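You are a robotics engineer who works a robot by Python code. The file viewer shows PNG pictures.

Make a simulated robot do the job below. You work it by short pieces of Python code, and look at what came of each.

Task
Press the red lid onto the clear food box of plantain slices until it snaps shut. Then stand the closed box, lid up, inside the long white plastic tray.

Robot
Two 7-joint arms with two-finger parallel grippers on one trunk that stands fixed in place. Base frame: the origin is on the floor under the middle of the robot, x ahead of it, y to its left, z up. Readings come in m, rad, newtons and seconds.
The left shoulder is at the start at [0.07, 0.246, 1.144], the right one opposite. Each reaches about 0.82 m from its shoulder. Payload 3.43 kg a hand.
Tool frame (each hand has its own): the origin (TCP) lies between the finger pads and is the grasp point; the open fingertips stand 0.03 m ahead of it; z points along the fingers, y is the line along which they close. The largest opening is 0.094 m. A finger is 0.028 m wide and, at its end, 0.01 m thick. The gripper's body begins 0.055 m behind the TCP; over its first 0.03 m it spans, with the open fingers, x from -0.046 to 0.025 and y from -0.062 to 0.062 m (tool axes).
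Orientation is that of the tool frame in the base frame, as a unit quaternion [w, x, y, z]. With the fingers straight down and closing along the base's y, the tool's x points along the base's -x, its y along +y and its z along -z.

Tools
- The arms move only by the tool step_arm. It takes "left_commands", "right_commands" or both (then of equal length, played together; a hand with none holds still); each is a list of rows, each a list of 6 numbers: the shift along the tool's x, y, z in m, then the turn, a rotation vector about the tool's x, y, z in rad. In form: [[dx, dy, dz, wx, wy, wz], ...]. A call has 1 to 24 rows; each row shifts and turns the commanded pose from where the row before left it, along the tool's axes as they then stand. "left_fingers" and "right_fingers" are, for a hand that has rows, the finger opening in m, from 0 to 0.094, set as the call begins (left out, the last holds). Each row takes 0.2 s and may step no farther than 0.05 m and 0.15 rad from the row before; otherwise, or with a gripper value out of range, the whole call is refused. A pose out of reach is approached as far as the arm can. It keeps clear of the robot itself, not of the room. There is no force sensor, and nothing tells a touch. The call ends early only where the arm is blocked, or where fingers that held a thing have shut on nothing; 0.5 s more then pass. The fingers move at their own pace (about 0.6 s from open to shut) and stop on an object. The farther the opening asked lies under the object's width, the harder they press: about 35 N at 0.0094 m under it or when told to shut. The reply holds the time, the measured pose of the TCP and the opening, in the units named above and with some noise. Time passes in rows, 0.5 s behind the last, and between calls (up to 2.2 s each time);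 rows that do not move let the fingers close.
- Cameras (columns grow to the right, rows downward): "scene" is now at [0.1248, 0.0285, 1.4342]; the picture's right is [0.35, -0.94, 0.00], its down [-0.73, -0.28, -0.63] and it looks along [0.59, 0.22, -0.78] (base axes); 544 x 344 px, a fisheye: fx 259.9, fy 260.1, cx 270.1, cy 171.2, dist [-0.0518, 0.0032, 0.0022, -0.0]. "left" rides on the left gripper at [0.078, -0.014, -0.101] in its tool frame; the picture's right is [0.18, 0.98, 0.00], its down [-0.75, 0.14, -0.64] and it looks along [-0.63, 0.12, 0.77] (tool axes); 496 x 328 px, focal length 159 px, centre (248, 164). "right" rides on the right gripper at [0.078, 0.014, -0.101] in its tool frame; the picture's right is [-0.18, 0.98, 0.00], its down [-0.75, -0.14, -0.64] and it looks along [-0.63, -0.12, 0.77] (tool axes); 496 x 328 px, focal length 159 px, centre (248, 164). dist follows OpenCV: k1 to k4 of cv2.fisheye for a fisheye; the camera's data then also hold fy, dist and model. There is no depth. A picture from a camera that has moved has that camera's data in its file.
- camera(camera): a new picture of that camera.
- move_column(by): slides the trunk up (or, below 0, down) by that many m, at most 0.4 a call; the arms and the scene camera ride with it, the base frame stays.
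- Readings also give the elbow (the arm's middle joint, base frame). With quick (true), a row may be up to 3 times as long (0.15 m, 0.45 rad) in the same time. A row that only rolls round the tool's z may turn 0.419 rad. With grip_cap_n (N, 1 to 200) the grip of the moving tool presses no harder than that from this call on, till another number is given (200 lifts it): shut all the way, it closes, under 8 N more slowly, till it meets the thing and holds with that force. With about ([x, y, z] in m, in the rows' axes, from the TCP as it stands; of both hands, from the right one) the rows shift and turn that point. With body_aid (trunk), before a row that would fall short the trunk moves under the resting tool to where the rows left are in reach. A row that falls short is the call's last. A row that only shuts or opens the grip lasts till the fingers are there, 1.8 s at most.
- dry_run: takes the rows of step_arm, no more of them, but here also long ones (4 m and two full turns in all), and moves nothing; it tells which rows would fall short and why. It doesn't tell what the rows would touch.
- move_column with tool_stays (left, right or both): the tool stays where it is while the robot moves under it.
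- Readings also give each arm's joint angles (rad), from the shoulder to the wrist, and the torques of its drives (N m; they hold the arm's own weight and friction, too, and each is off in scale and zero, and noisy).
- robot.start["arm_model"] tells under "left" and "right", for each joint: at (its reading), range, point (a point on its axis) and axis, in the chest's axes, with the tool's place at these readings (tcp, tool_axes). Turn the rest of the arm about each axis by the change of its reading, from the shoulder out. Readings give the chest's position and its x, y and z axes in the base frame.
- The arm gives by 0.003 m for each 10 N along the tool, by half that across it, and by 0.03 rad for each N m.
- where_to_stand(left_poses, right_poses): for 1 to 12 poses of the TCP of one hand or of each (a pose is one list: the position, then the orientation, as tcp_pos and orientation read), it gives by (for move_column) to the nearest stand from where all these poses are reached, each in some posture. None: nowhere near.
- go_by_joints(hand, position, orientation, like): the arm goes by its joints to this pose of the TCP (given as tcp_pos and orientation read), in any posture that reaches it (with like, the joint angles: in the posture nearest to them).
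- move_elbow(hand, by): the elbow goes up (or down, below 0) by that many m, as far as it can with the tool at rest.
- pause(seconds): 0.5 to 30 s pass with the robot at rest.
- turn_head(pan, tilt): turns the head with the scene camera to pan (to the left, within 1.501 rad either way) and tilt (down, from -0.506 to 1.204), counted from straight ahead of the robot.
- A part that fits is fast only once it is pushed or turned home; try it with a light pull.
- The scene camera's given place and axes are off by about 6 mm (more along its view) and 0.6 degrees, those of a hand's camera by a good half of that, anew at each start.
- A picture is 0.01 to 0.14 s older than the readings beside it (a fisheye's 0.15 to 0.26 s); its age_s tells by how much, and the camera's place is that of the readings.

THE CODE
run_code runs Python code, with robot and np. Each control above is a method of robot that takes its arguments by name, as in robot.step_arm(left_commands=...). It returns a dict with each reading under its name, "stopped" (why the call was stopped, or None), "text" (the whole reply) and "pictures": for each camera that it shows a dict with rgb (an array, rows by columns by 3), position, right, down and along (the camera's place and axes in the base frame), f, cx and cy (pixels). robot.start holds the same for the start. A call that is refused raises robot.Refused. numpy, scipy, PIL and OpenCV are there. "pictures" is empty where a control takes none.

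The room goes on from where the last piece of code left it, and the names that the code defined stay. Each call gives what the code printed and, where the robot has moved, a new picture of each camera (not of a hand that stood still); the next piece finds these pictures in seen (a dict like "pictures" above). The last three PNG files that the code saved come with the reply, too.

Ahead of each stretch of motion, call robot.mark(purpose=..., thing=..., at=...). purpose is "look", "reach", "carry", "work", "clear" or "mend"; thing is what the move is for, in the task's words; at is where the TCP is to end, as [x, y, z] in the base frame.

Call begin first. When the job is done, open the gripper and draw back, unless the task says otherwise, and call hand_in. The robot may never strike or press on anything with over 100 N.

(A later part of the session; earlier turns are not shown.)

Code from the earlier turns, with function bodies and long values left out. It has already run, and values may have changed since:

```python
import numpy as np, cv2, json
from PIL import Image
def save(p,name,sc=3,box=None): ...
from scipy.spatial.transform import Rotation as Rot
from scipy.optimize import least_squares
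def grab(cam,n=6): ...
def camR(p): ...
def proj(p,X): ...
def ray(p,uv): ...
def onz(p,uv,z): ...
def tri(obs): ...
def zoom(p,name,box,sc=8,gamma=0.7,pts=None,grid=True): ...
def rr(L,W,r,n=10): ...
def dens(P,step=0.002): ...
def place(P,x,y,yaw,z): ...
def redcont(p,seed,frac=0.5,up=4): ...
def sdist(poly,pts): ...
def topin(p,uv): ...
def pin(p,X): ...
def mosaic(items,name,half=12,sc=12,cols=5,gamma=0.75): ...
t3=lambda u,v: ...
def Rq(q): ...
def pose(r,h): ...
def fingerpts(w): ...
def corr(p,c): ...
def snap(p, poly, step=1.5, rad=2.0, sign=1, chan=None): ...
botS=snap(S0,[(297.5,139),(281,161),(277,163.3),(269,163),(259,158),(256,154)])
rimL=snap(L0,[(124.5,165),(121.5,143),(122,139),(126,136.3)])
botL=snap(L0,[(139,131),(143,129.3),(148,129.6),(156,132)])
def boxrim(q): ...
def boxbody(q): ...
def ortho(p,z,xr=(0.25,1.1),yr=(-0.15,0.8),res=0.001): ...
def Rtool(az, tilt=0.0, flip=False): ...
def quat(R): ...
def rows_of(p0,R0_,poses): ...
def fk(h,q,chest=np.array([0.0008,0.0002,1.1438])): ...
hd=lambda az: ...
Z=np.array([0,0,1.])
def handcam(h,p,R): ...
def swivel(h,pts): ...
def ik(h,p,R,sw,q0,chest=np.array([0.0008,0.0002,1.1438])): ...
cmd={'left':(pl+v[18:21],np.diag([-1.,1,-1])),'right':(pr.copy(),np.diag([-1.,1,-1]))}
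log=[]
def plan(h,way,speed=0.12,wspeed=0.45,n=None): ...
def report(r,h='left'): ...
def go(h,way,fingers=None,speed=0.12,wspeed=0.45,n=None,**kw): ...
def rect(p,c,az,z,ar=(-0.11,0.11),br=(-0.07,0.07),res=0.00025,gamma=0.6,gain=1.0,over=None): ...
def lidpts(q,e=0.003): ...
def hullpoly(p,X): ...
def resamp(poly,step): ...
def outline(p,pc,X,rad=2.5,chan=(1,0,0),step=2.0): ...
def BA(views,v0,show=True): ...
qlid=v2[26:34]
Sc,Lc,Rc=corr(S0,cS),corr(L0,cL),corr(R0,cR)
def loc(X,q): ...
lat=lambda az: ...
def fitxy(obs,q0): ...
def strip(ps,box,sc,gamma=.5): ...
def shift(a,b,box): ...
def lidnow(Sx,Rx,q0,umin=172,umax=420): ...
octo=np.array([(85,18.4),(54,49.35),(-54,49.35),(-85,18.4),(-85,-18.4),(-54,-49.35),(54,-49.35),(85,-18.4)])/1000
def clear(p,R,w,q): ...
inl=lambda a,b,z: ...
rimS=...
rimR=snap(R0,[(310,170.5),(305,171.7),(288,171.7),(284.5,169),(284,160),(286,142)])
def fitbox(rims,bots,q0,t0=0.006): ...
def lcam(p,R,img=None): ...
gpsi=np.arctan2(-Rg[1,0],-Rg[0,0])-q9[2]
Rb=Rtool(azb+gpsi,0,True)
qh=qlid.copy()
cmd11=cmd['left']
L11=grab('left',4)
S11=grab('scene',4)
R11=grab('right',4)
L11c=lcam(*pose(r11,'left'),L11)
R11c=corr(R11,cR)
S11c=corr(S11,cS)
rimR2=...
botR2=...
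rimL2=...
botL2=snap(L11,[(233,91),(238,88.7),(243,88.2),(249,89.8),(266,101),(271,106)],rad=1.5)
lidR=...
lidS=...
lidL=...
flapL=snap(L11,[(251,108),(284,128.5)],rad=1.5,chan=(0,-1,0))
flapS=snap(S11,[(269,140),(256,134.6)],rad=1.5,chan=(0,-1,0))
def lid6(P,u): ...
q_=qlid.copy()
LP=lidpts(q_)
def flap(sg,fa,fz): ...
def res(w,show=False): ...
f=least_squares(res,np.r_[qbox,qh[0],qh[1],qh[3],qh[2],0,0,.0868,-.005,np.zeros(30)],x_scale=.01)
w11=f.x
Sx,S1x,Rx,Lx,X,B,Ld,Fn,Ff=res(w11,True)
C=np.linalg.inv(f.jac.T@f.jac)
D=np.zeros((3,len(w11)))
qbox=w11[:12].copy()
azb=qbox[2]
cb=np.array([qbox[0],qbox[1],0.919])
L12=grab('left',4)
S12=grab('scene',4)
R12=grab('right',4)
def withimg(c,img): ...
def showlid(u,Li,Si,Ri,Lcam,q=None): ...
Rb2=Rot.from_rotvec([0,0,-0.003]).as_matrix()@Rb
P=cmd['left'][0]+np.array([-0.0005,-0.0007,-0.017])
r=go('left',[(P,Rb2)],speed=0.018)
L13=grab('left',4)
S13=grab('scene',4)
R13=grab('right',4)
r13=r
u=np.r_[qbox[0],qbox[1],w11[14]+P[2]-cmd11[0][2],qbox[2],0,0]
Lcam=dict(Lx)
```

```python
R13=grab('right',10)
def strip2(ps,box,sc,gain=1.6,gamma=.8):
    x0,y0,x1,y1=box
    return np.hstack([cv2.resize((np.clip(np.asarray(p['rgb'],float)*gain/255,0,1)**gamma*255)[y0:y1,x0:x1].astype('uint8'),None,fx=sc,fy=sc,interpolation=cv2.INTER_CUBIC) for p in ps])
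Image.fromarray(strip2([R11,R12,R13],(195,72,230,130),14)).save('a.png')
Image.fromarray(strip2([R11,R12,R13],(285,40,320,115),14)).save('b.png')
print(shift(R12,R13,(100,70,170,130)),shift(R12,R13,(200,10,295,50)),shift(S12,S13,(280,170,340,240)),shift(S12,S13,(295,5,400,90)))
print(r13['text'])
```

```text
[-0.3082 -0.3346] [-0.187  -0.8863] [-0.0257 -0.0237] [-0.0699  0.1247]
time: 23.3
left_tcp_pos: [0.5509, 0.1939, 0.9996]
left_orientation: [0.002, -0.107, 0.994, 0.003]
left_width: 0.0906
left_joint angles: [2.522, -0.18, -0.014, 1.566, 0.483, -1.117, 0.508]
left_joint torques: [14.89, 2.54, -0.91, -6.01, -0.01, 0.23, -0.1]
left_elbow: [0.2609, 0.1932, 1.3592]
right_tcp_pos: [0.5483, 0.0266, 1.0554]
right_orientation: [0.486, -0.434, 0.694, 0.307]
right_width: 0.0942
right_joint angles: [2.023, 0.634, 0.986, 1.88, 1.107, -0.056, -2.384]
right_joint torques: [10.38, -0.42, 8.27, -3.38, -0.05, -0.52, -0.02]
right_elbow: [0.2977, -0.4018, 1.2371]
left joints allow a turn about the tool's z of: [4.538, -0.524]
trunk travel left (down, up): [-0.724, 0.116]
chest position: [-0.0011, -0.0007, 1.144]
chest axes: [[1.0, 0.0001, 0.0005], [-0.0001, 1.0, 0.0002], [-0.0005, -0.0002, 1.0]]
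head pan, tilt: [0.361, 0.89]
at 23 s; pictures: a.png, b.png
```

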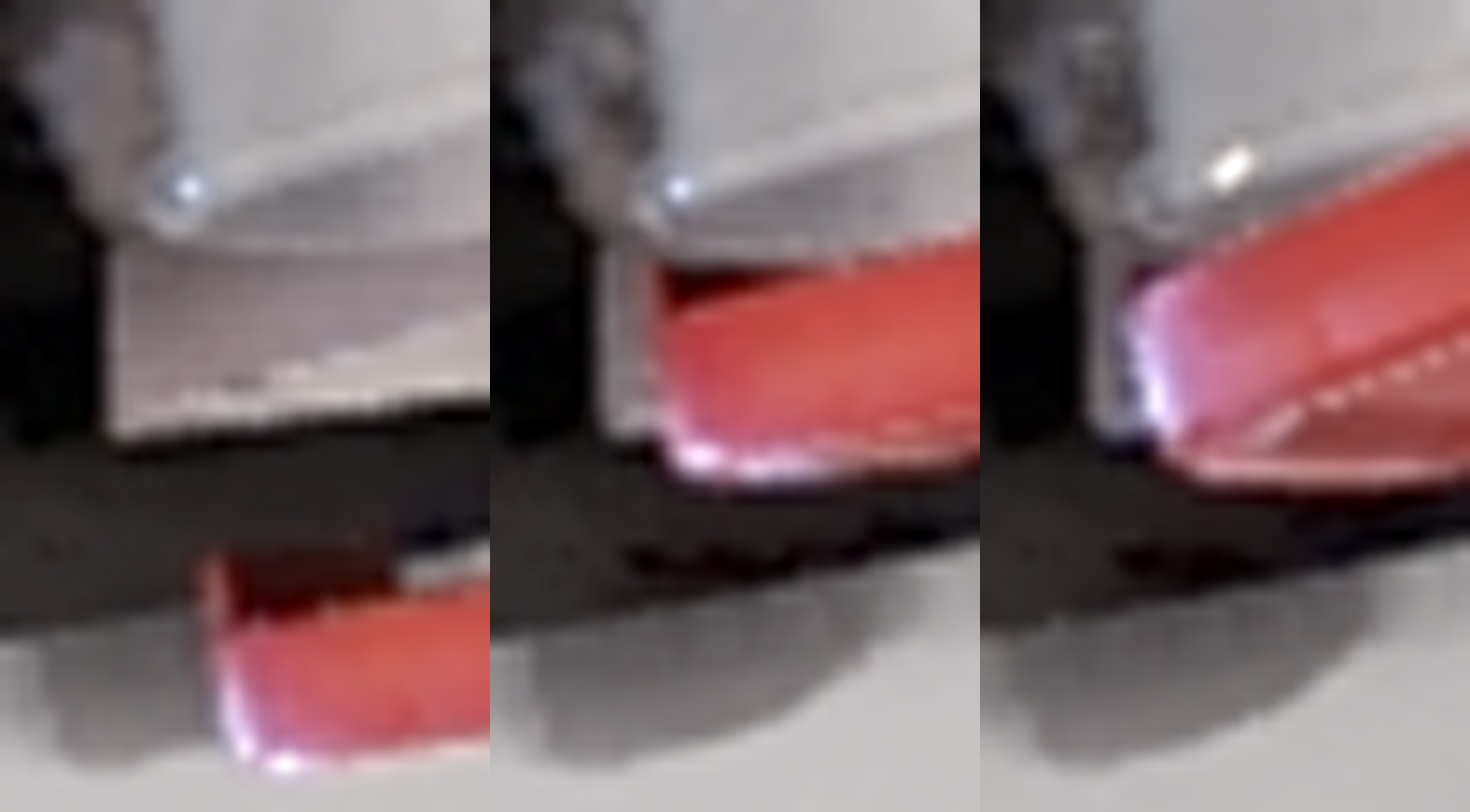

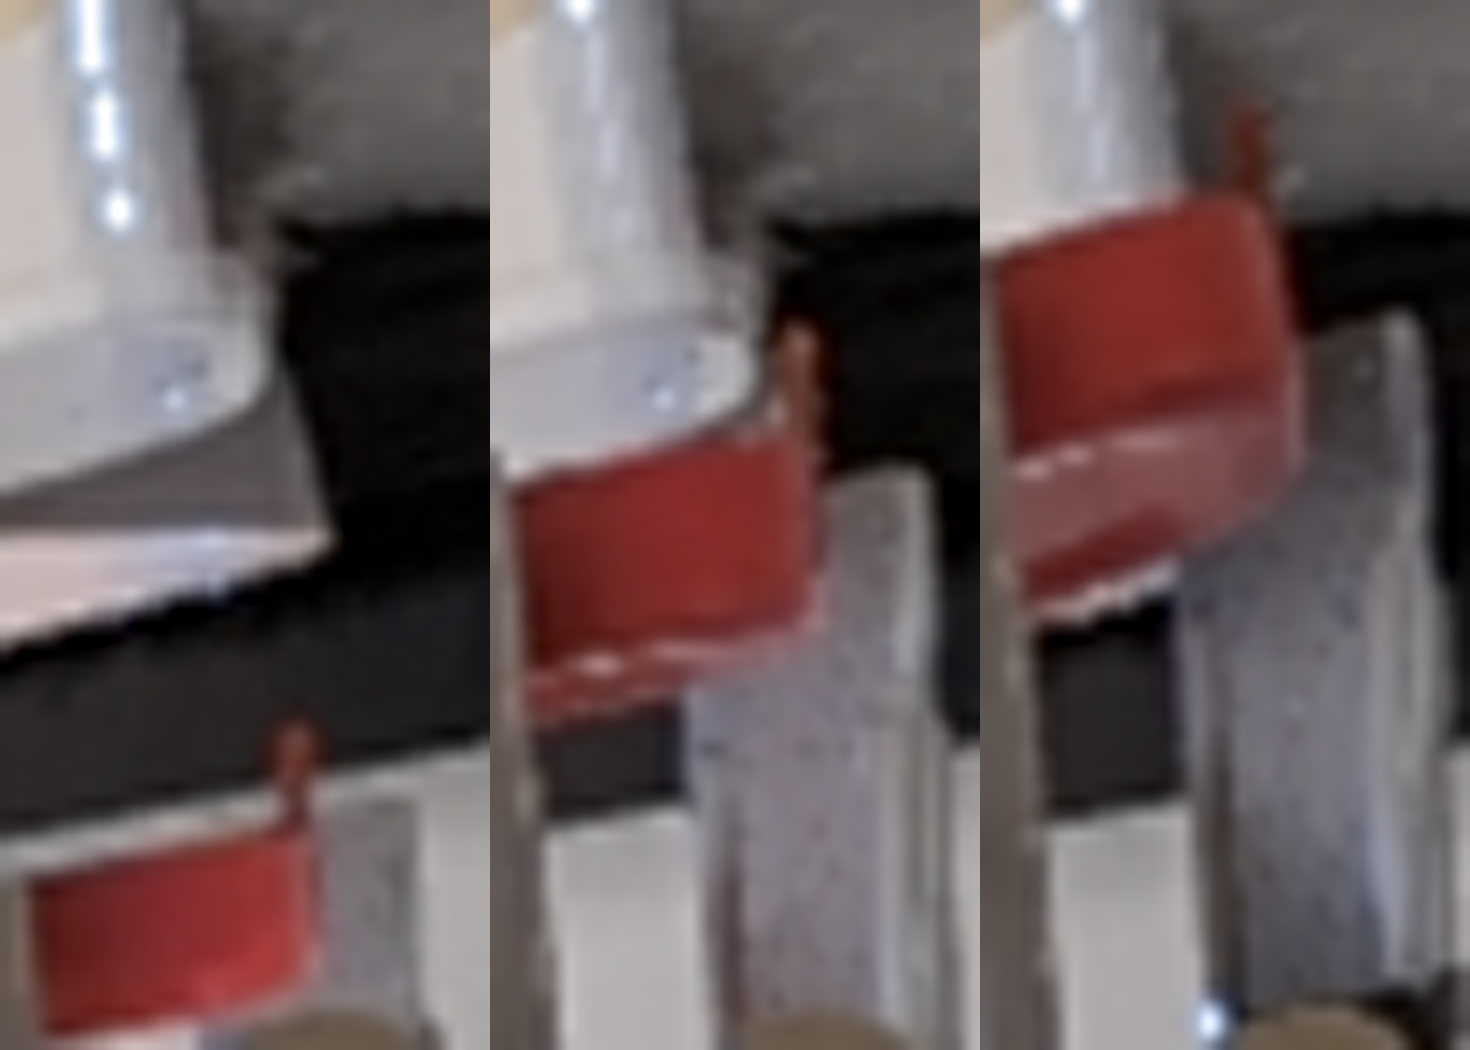

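```python
gR=(0,-1,0)
e13=dict(R=np.vstack([snap(R13,[(263,93),(237,102),(225,105.3),(213,106)],rad=1.5,chan=(1,0,0)),snap(R13,[(210,89.5),(262,68)],rad=1.5,chan=gR),snap(R13,[(286,57.7),(294,54.7),(298,54)],rad=1.5,chan=gR),snap(R13,[(297,80.5),(288.5,83.5)],rad=1.5,chan=gR),snap(R13,[(207.5,102),(205.3,94)],rad=1.5,chan=(1,0,0))]),
S=np.vstack([snap(S13,[(294,106),(301,108.7),(304.5,113),(304.7,120),(301.5,126)],rad=1.5,chan=(1,0,0)),snap(S13,[(281,153.3),(276,155),(272,155)],rad=1.5,chan=gR)]),
L=np.vstack([snap(L13,[(200,139),(207,124),(213,117),(222,112)],rad=1.5,chan=(1,0,0)),snap(L13,[(228,110.7),(236,110.7),(246,112.3)],rad=1.5,chan=gR)]))
fl13=snap(L13,[(251,109.5),(272,123)],rad=1.5,chan=gR);bot13=snap(L13,[(227,109.5),(233,105.7),(241,104.5),(249,107),(270,120.5)],rad=1.5)
bot12=snap(L12,[(225,107.5),(231,101.7),(240,99.3),(249,101.7),(269,115)],rad=1.5)
def fitlid(e,fl,bot,u0,Lcam0,flapR=None,qb=None):
    qb=qbox if qb is None else qb
    def res(w,show=False):
        u=w[:6];Lq=corr(Lcam0,w[6:12]);Ld=lid6(LP,u);Fn=lid6(flap(-1,.0858,-.0069),u)
        out=[w[6:12]/np.array([.001]*3+[.003]*3)]
        it=[('R',Rx,Ld,e['R']),('S',S1x,Ld,e['S'])]
        if 'L' in e: it+=[('L',Lq,Ld,e['L']),('fl',Lq,Fn,fl),('bot',Lq,boxbody(qb),bot)]
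        if flapR is not None: it.append(('fR',Rx,Fn,np.array(flapR)))
        for nm,p,Y,c in it:
            d=sdist(pin(p,Y),topin(p,c));out.append(np.arcsinh(d/.6)*.6/.3/np.sqrt(max(1,len(d)/10)))
            if show:print(nm,round(d.mean(),2),round(d.std(),2),end='; ')
        return np.concatenate(out)
    f=least_squares(res,np.r_[u0,np.zeros(6)],x_scale=.01);res(f.x,True);u=f.x[:6]
    print('\nlid in box',loc(u[:3],qb),'yaw,pitch,roll',u[3]-qb[2],u[4],u[5],'sd',np.sqrt(np.diag(np.linalg.inv(f.jac.T@f.jac)))[:6],'cam',f.x[6:]);return u,corr(Lcam0,f.x[6:])
u13,Lq=fitlid(e13,fl13,bot13,u+np.array([0,0,.007,0,-.1,.04]),Lcam,[(305.6,49)])
for nm,P in(('skirt',np.c_[octo,np.zeros(8)]),('far flap',flap(1,.0858,-.0069)[::2]),('near flap',flap(-1,.0858,-.0069)[::2])):
    Y=loc(lid6(P,u13),qbox);Y[:,2]-=qbox[3];print(nm);print(np.round(Y*1000,1))
showlid(u13,L13,S13,R13,Lq)
```

```text
Traceback (most recent call last):
  File "code33", line 20, in fitlid
    f=least_squares(res,np.r_[u0,np.zeros(6)],x_scale=.01);res(f.x,True);u=f.x[:6]
  File "code33", line 17, in res
    d=sdist(pin(p,Y),topin(p,c));out.append(np.arcsinh(d/.6)*.6/.3/np.sqrt(max(1,len(d)/10)))
                     ~~~~~^^^^^
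  File "code3", line 31, in topin
    d=ray(p,uv)@camR(p); return d[:,:2]/d[:,2:]*p['f']
      ~~~^^^^^^
  File "code2", line 23, in ray
    x=(uv[:,0]-p['cx'])/p['f']; y=(uv[:,1]-p['cy'])/p.get('fy',p['f'])
       ~~^^^^^
IndexError: index 0 is out of bounds for axis 1 with size 0
at 23 s; pictures: none, as the robot has not moved
```

```python
print({k:v.shape for k,v in e13.items()},fl13.shape,bot13.shape)
fl13=snap(L13,[(251,111),(271,124.5)],rad=2.5,chan=gR)
u13,Lq=fitlid(e13,fl13,bot13,u+np.array([0,0,.007,0,-.1,.04]),Lcam,[(305.6,49)])
for nm,P in(('skirt',np.c_[octo,np.zeros(8)]),('far flap',flap(1,.0858,-.0069)[::2]),('near flap',flap(-1,.0858,-.0069)[::2])):
    Y=loc(lid6(P,u13),qbox);Y[:,2]-=qbox[3];print(nm);print(np.round(Y*1000,1))
showlid(u13,L13,S13,R13,Lq)
```

```text
{'R': (92, 2), 'S': (26, 2), 'L': (36, 2)} (0,) (33, 2)
R -0.13 0.45; S -0.16 0.43; L 0.06 0.67; fl -0.24 0.04; bot 0.1 0.2; fR 0.76 0.0; 
lid in box [[0.0014 0.0011 0.9806]] yaw,pitch,roll 0.007682679109029977 -0.12579316795829562 0.056248159966306034 sd [0.0002 0.0003 0.0002 0.005  0.0036 0.0047] cam [ 0.0005  0.0007 -0.0015 -0.0025 -0.0008 -0.0009]
skirt
[[ 85.5  20.2  15.4]
 [ 54.3  50.8  13.3]
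 [-52.9  50.   -0.3]
 [-83.2  18.9  -5.9]
 [-82.6 -17.9  -8. ]
 [-51.4 -48.5  -5.8]
 [ 55.7 -47.7   7.8]
 [ 86.  -16.6  13.4]]
far flap
[[ 87.8 -22.7   6.3]
 [ 87.   27.1   9.1]
 [ 84.8 -22.7   5.9]
 [ 84.1  27.    8.7]]
near flap
[[-82.5 -24.  -15.3]
 [-83.2  25.7 -12.5]
 [-79.5 -24.  -14.9]
 [-80.2  25.8 -12.1]]
at 23 s; pictures: a.png, b.png, c.png
```

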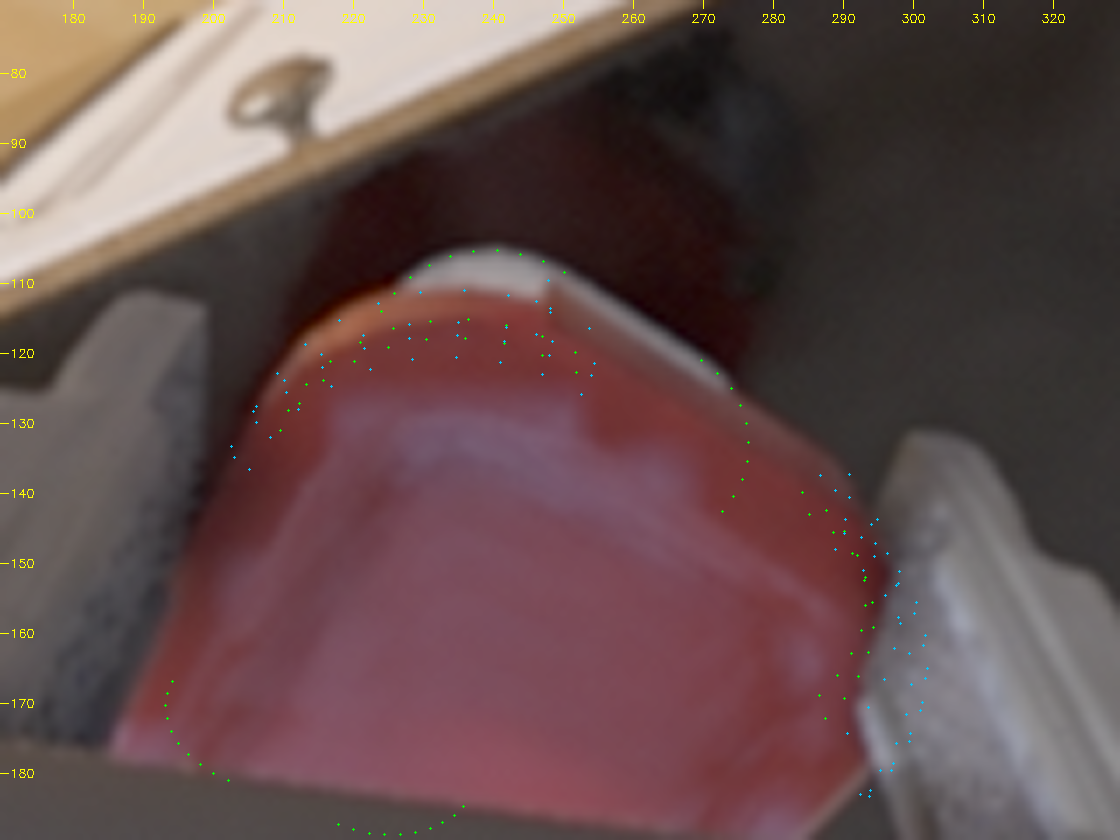

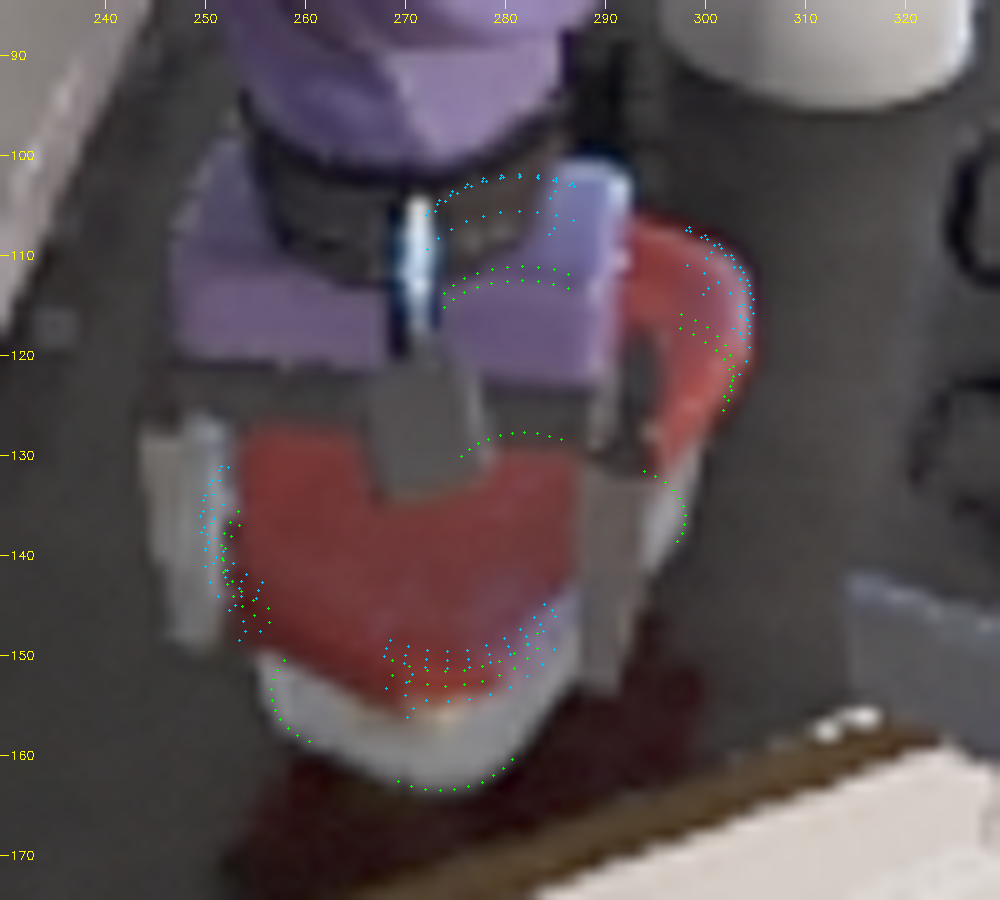

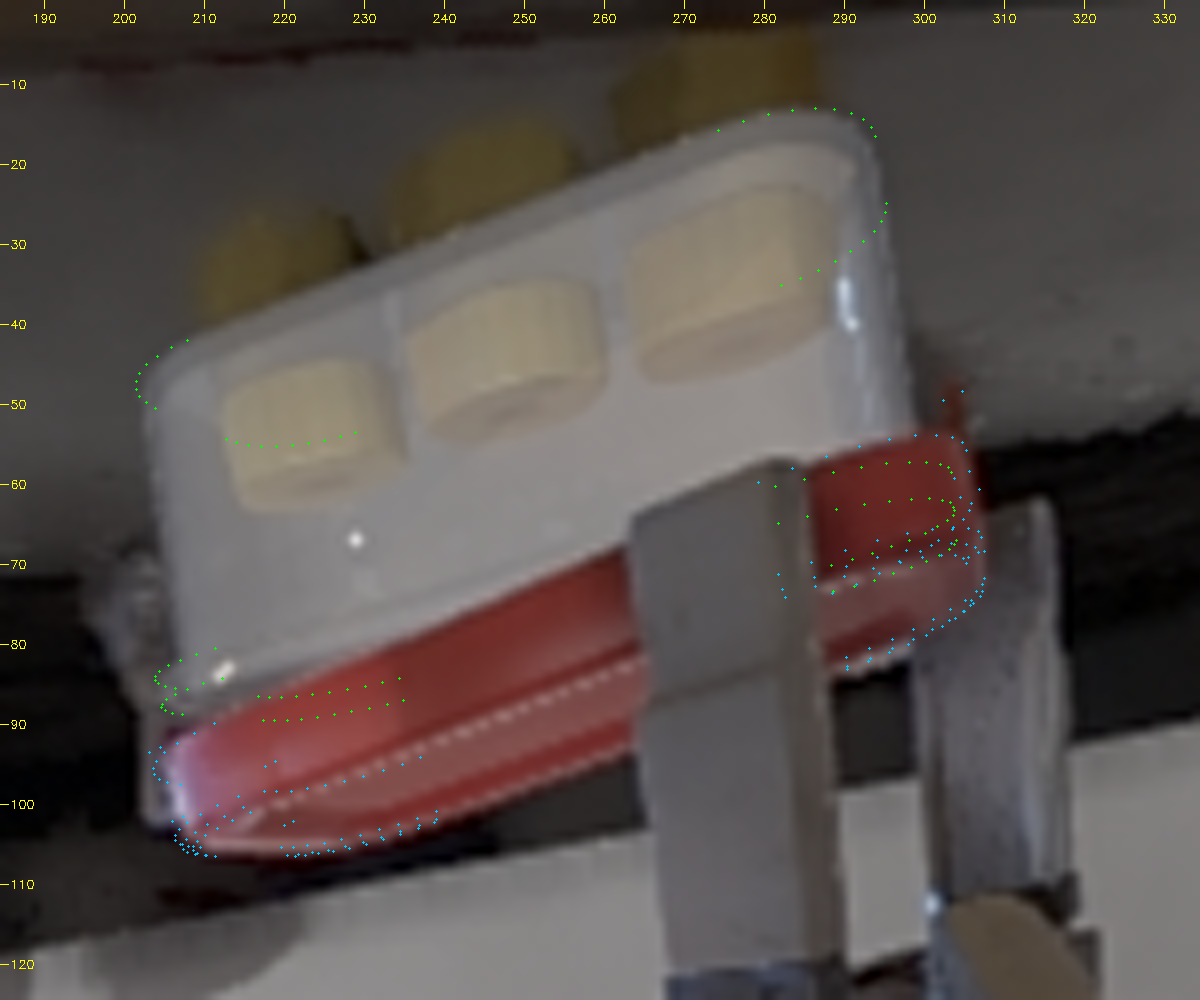

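```python
hz=azb+gpsi
P=cmd['left'][0]-0.006*hd(hz)+0.002*Z
robot.mark(purpose='clear',thing='red lid',at=[float(x) for x in P])
ps=[cmd['left']]+plan('left',[(P,Rb2)],n=2)
r=robot.step_arm(left_commands=rows_of(*cmd['left'],ps),left_fingers=0.094);cmd['left']=ps[-1];log.append((cmd['left'],r));report(r)
L14=grab('left',4);S14=grab('scene',4);R14=grab('right',6);r14=r
u=np.r_[qbox[0],qbox[1],0.9806,qbox[2],0,0]
Lcam=dict(Lx);Lcam['position']=Lx['position']+P-cmd11[0]+np.array([.0005,.0007,0])
showlid(u,L14,S14,R14,Lcam)
```

```text
t 24.3 stop None pos [0.5448 0.1941 1.0004] err mm [-1.   1.   1.4] rot err [-0.0018 -0.0022  0.0015] w 0.094
 q [2.538, -0.173, -0.007, 1.59, 0.485, -1.11, 0.499] tau [15.76, 1.45, -0.77, -6.42, 0.06, -0.07, 0.04] elbow [0.2585, 0.1976, 1.3606] chest [0.0013, 0.0001, 1.1424]
at 24 s; pictures: scene, left, a.png, b.png, c.png
```

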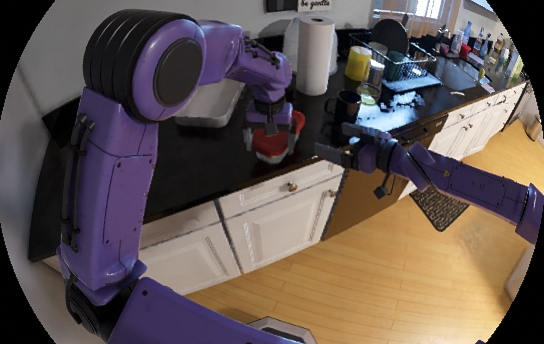

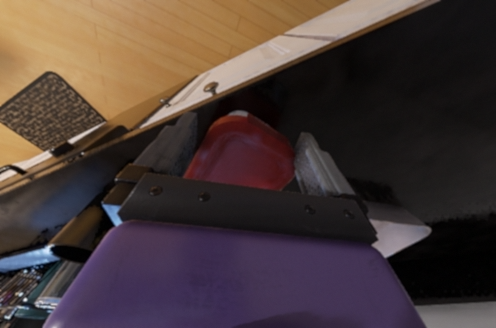

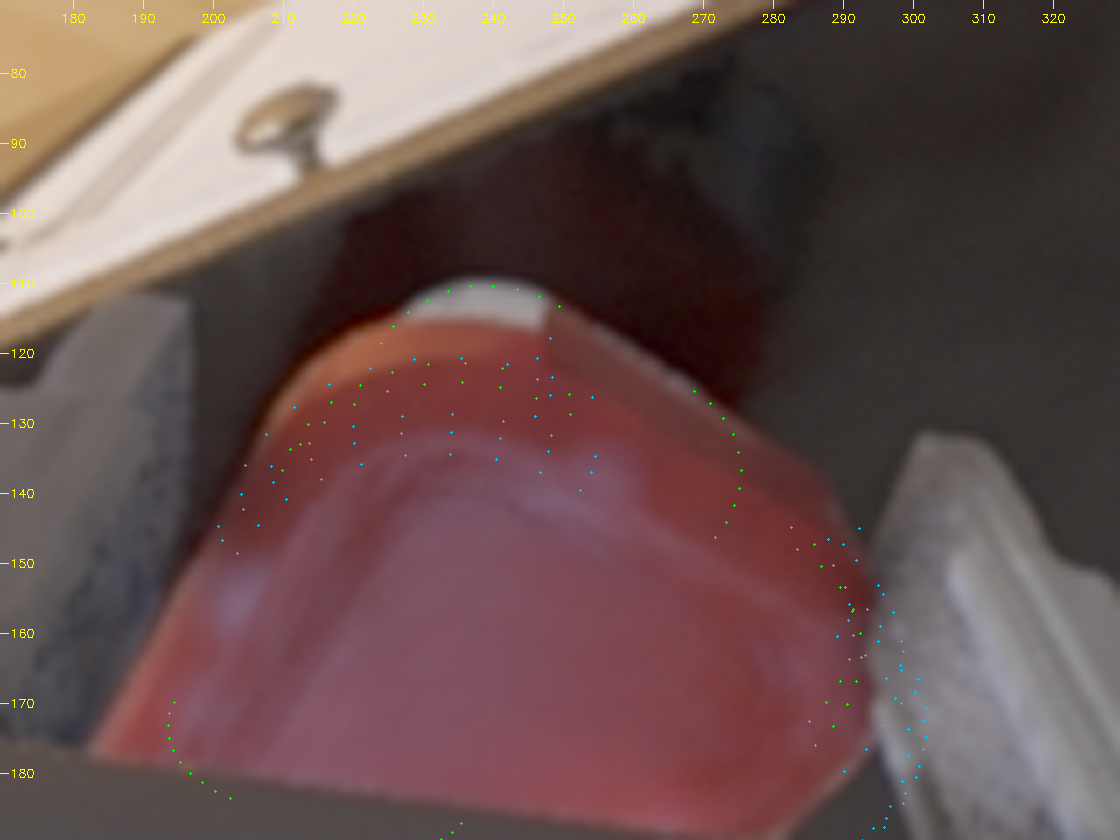

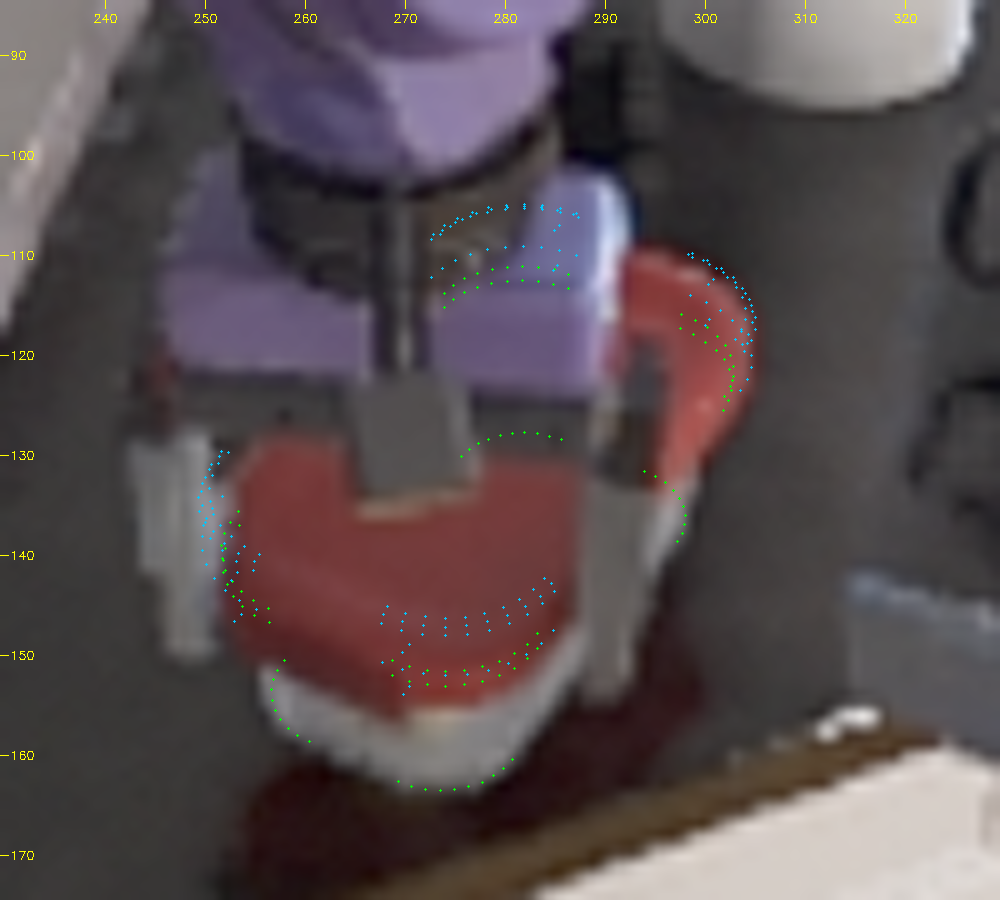

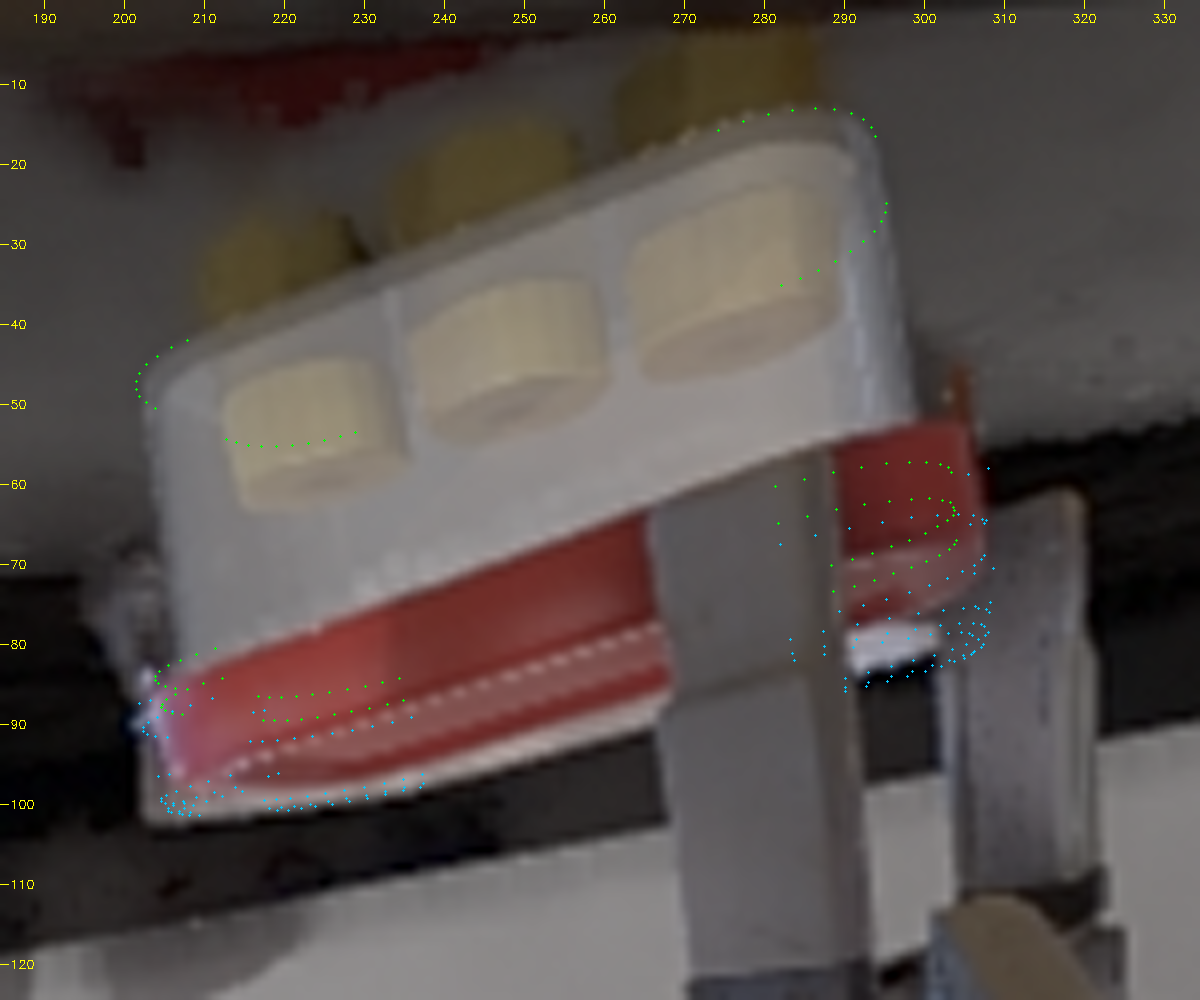

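```python
e14=dict(R=np.vstack([snap(R14,[(266,87),(237,96),(225,97.7),(213,97.7)],rad=1.5,chan=gR),snap(R14,[(209,83.5),(264,63.5)],rad=1.5,chan=gR),snap(R14,[(289.5,54.5),(294,52.7),(298,52.2)],rad=1.5,chan=gR),snap(R14,[(299,77),(291,79)],rad=1.5,chan=gR)]),
S=np.vstack([snap(S14,[(294,109),(301,112),(304.5,116),(304.7,122),(301.5,128)],rad=1.5,chan=(1,0,0)),snap(S14,[(286,148.5),(281,154),(276,155.3),(272,155.3)],rad=1.5,chan=gR)]),
L=np.vstack([snap(L14,[(198,148),(207,129),(213,121),(222,116)],rad=1.5,chan=(1,0,0)),snap(L14,[(228,115),(236,115),(246,116.5)],rad=1.5,chan=gR)]))
fl14=snap(L14,[(274,129.5),(286,137)],rad=2.5,chan=(1,0,0));bot14=snap(L14,[(227,113.5),(232,110),(240,109),(247,111.3)],rad=1.5)
u14,Lq=fitlid(e14,fl14,bot14,u+np.array([0,0,-.008,0,-.05,.0]),Lcam,[(306.5,47)])
for nm,P in(('skirt',np.c_[octo,np.zeros(8)]),('far flap',flap(1,.0858,-.0069)[::2])):
    Y=loc(lid6(P,u14),qbox);Y[:,2]-=qbox[3];print(nm);print(np.round(Y*1000,1))
for Ri in(R11,R12,R13,R14):
    print([np.round(sdist(pin(Rx,boxbody(qbox)),topin(Rx,c)).mean(),2) for c in(snap(Ri,[(206,43.5),(280,14.3)],rad=1.5,chan=(0,0,1)),snap(Ri,[(293.7,20),(298,46)],rad=1.5),snap(Ri,[(205.5,77),(203,53)],rad=1.5))])
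showlid(u14,L14,S14,R14,Lq)
```

```text
R -0.07 0.28; S 0.02 0.16; L 0.01 0.36; fl -0.03 0.05; bot 0.02 0.06; fR -0.02 0.0; 
lid in box [[0.0005 0.0009 0.9722]] yaw,pitch,roll 0.0011529627887569283 -0.055553280136063345 0.00759786057361653 sd [0.0002 0.0003 0.0002 0.0046 0.0033 0.0037] cam [ 0.0003  0.0004 -0.0005 -0.001  -0.0002  0.    ]
skirt
[[ 85.3  19.4   0.3]
 [ 54.3  50.3  -1.2]
 [-53.5  50.2  -7.2]
 [-84.4  19.2  -9.2]
 [-84.3 -17.6  -9.5]
 [-53.3 -48.5  -8. ]
 [ 54.5 -48.4  -2. ]
 [ 85.4 -17.4  -0. ]]
far flap
[[ 86.6 -23.9  -6.9]
 [ 86.5  25.9  -6.5]
 [ 83.6 -23.9  -7.1]
 [ 83.5  25.9  -6.7]]
[np.float64(0.06), np.float64(-0.13), np.float64(-0.18)]
[np.float64(0.07), np.float64(-0.11), np.float64(-0.17)]
[np.float64(0.18), np.float64(-0.03), np.float64(-0.27)]
[np.float64(0.26), np.float64(0.13), np.float64(-0.37)]
at 24 s; pictures: a.png, b.png, c.png
```

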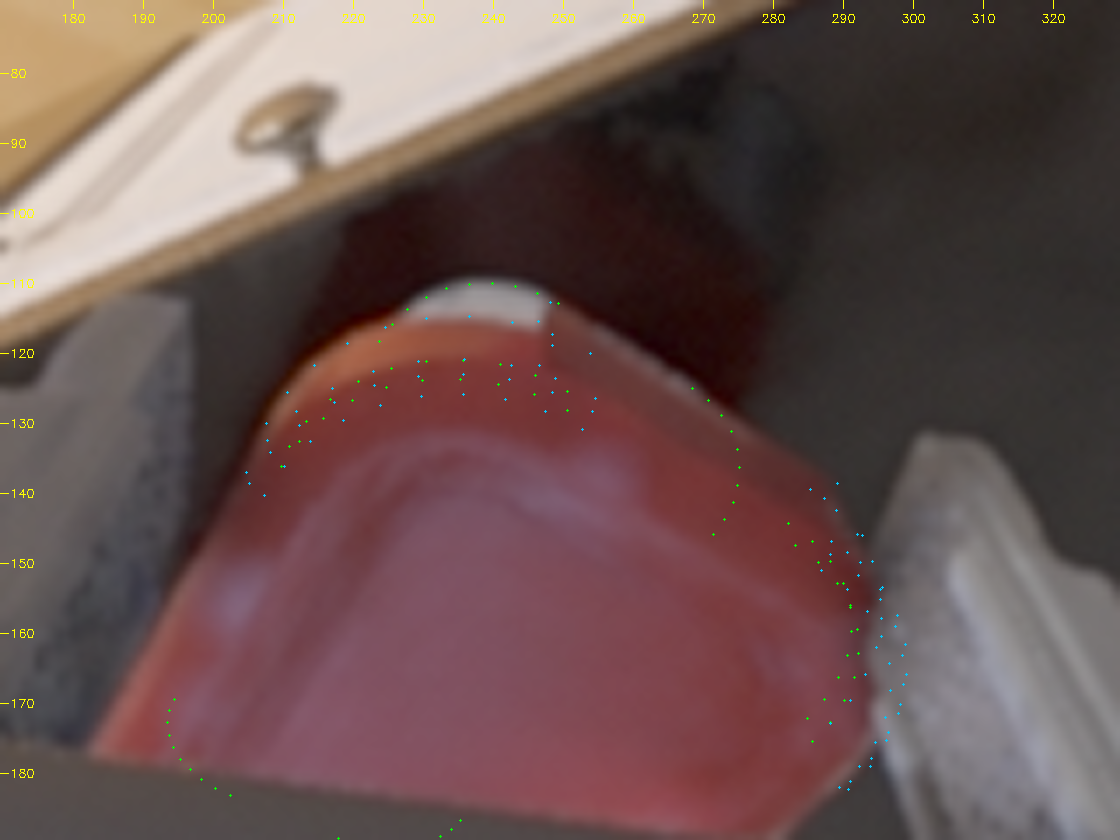

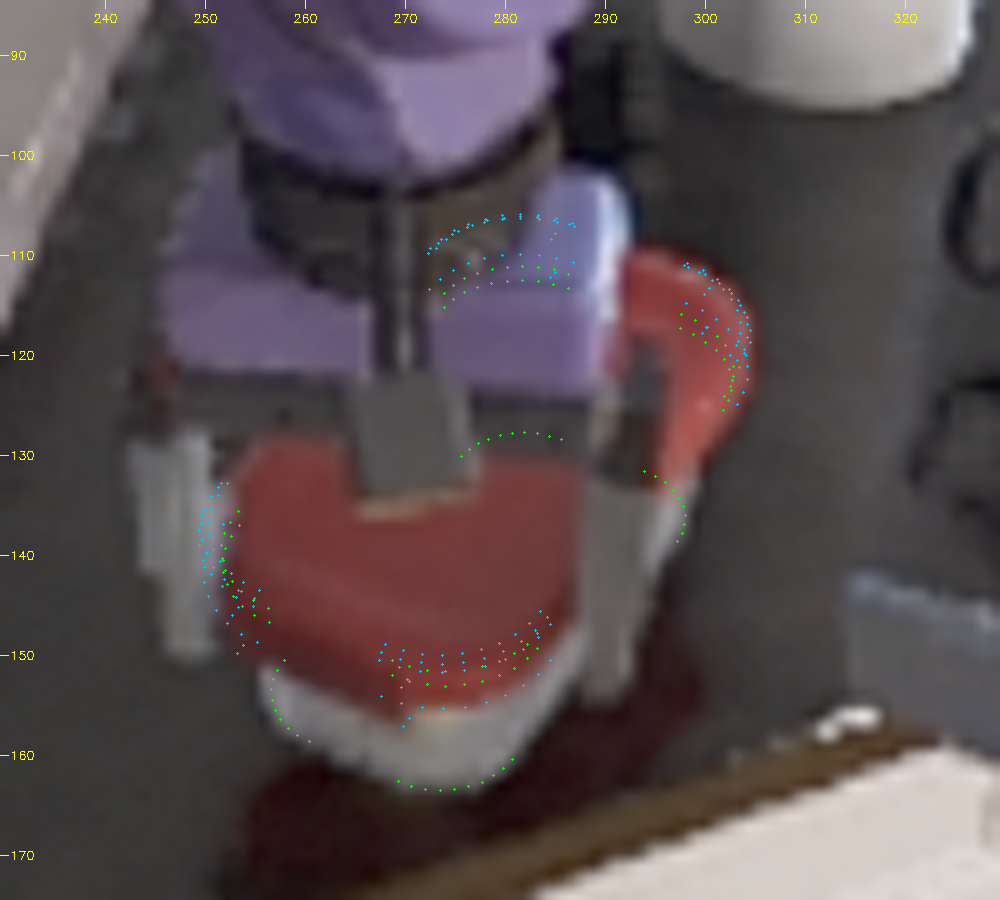

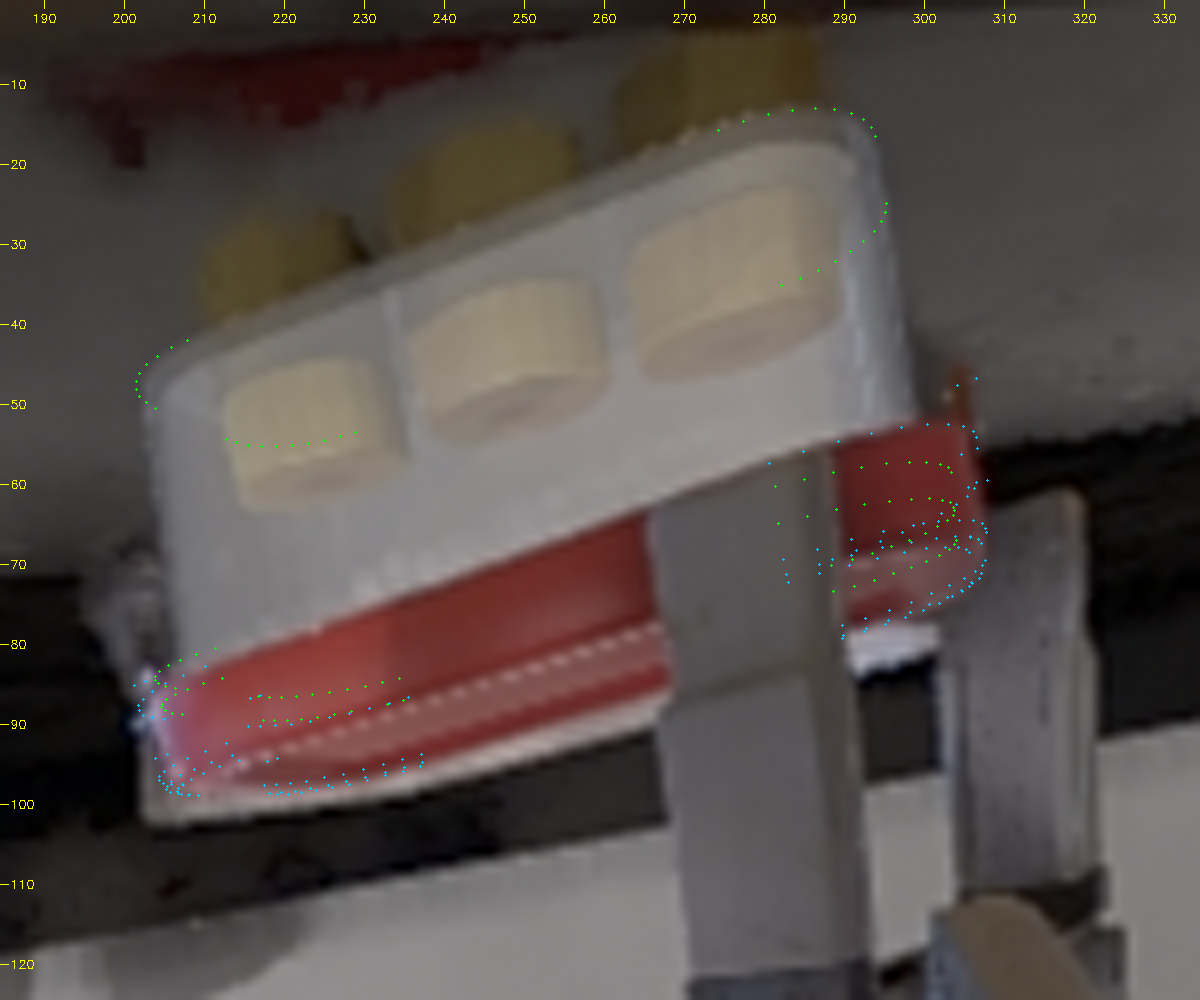

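```python
Pc=cb+0.006*hd(azb);Pc[2]=1.013
robot.mark(purpose='reach',thing='red lid',at=[float(x) for x in Pc])
p0=cmd['left'][0]
A=p0+0.026*Z-0.001*hd(hz);B=p0+(Pc-p0)*0.22;B[2]=1.038
r=go('left',[(A,Rb2),(B,Rb2)],speed=0.06)
C=Pc.copy();C[2]=1.033
r=go('left',[(C,Rb2)],fingers=0.02,speed=0.055,grip_cap_n=200);rfree=r
L15=grab('left',3)
robot.mark(purpose='work',thing='red lid',at=[float(x) for x in Pc])
r=go('left',[(Pc,Rb2)],speed=0.02)
L16=grab('left',3);S16=grab('scene',3);R16=grab('right',6);r16=r
Lcam=dict(Lx);Lcam['position']=Lx['position']+Pc-cmd11[0]+np.array([.0005,.0007,0])
showlid(u14,L16,S16,R16,Lcam)
```

```text
t 25.8 stop None pos [0.5623 0.1944 1.0388] err mm [-0.2  1.   0.8] rot err [-0.004  -0.0004  0.0015] w 0.094
 q [2.548, -0.157, -0.01, 1.478, 0.508, -1.26, 0.565] tau [15.31, 2.34, -1.01, -7.24, 0.06, -0.03, 0.02] elbow [0.2539, 0.2032, 1.3616] chest [0.0015, 0.0001, 1.1424]
t 27.3 stop None pos [0.6213 0.1951 1.0332] err mm [-0.6  0.9  0.2] rot err [-0.0018 -0.0022  0.0015] w 0.0197
 q [2.327, -0.133, -0.03, 1.131, 0.525, -1.414, 0.649] tau [17.88, 1.72, -0.96, -7.34, -0.07, 0.06, -0.02] elbow [0.3001, 0.209, 1.3207] chest [0.0014, 0.0001, 1.1424]
t 29.0 stop None pos [0.6208 0.1946 1.0138] err mm [-1.1  0.4  0.8] rot err [ 0.0004 -0.004   0.0015] w 0.0197
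 q [2.302, -0.138, -0.033, 1.15, 0.511, -1.358, 0.625] tau [17.55, 1.46, -0.83, -7.49, -0.01, 0.07, -0.02] elbow [0.3026, 0.2082, 1.3116] chest [0.0012, -0.0, 1.1425]
at 29 s; pictures: scene, left, a.png, b.png, c.png
```

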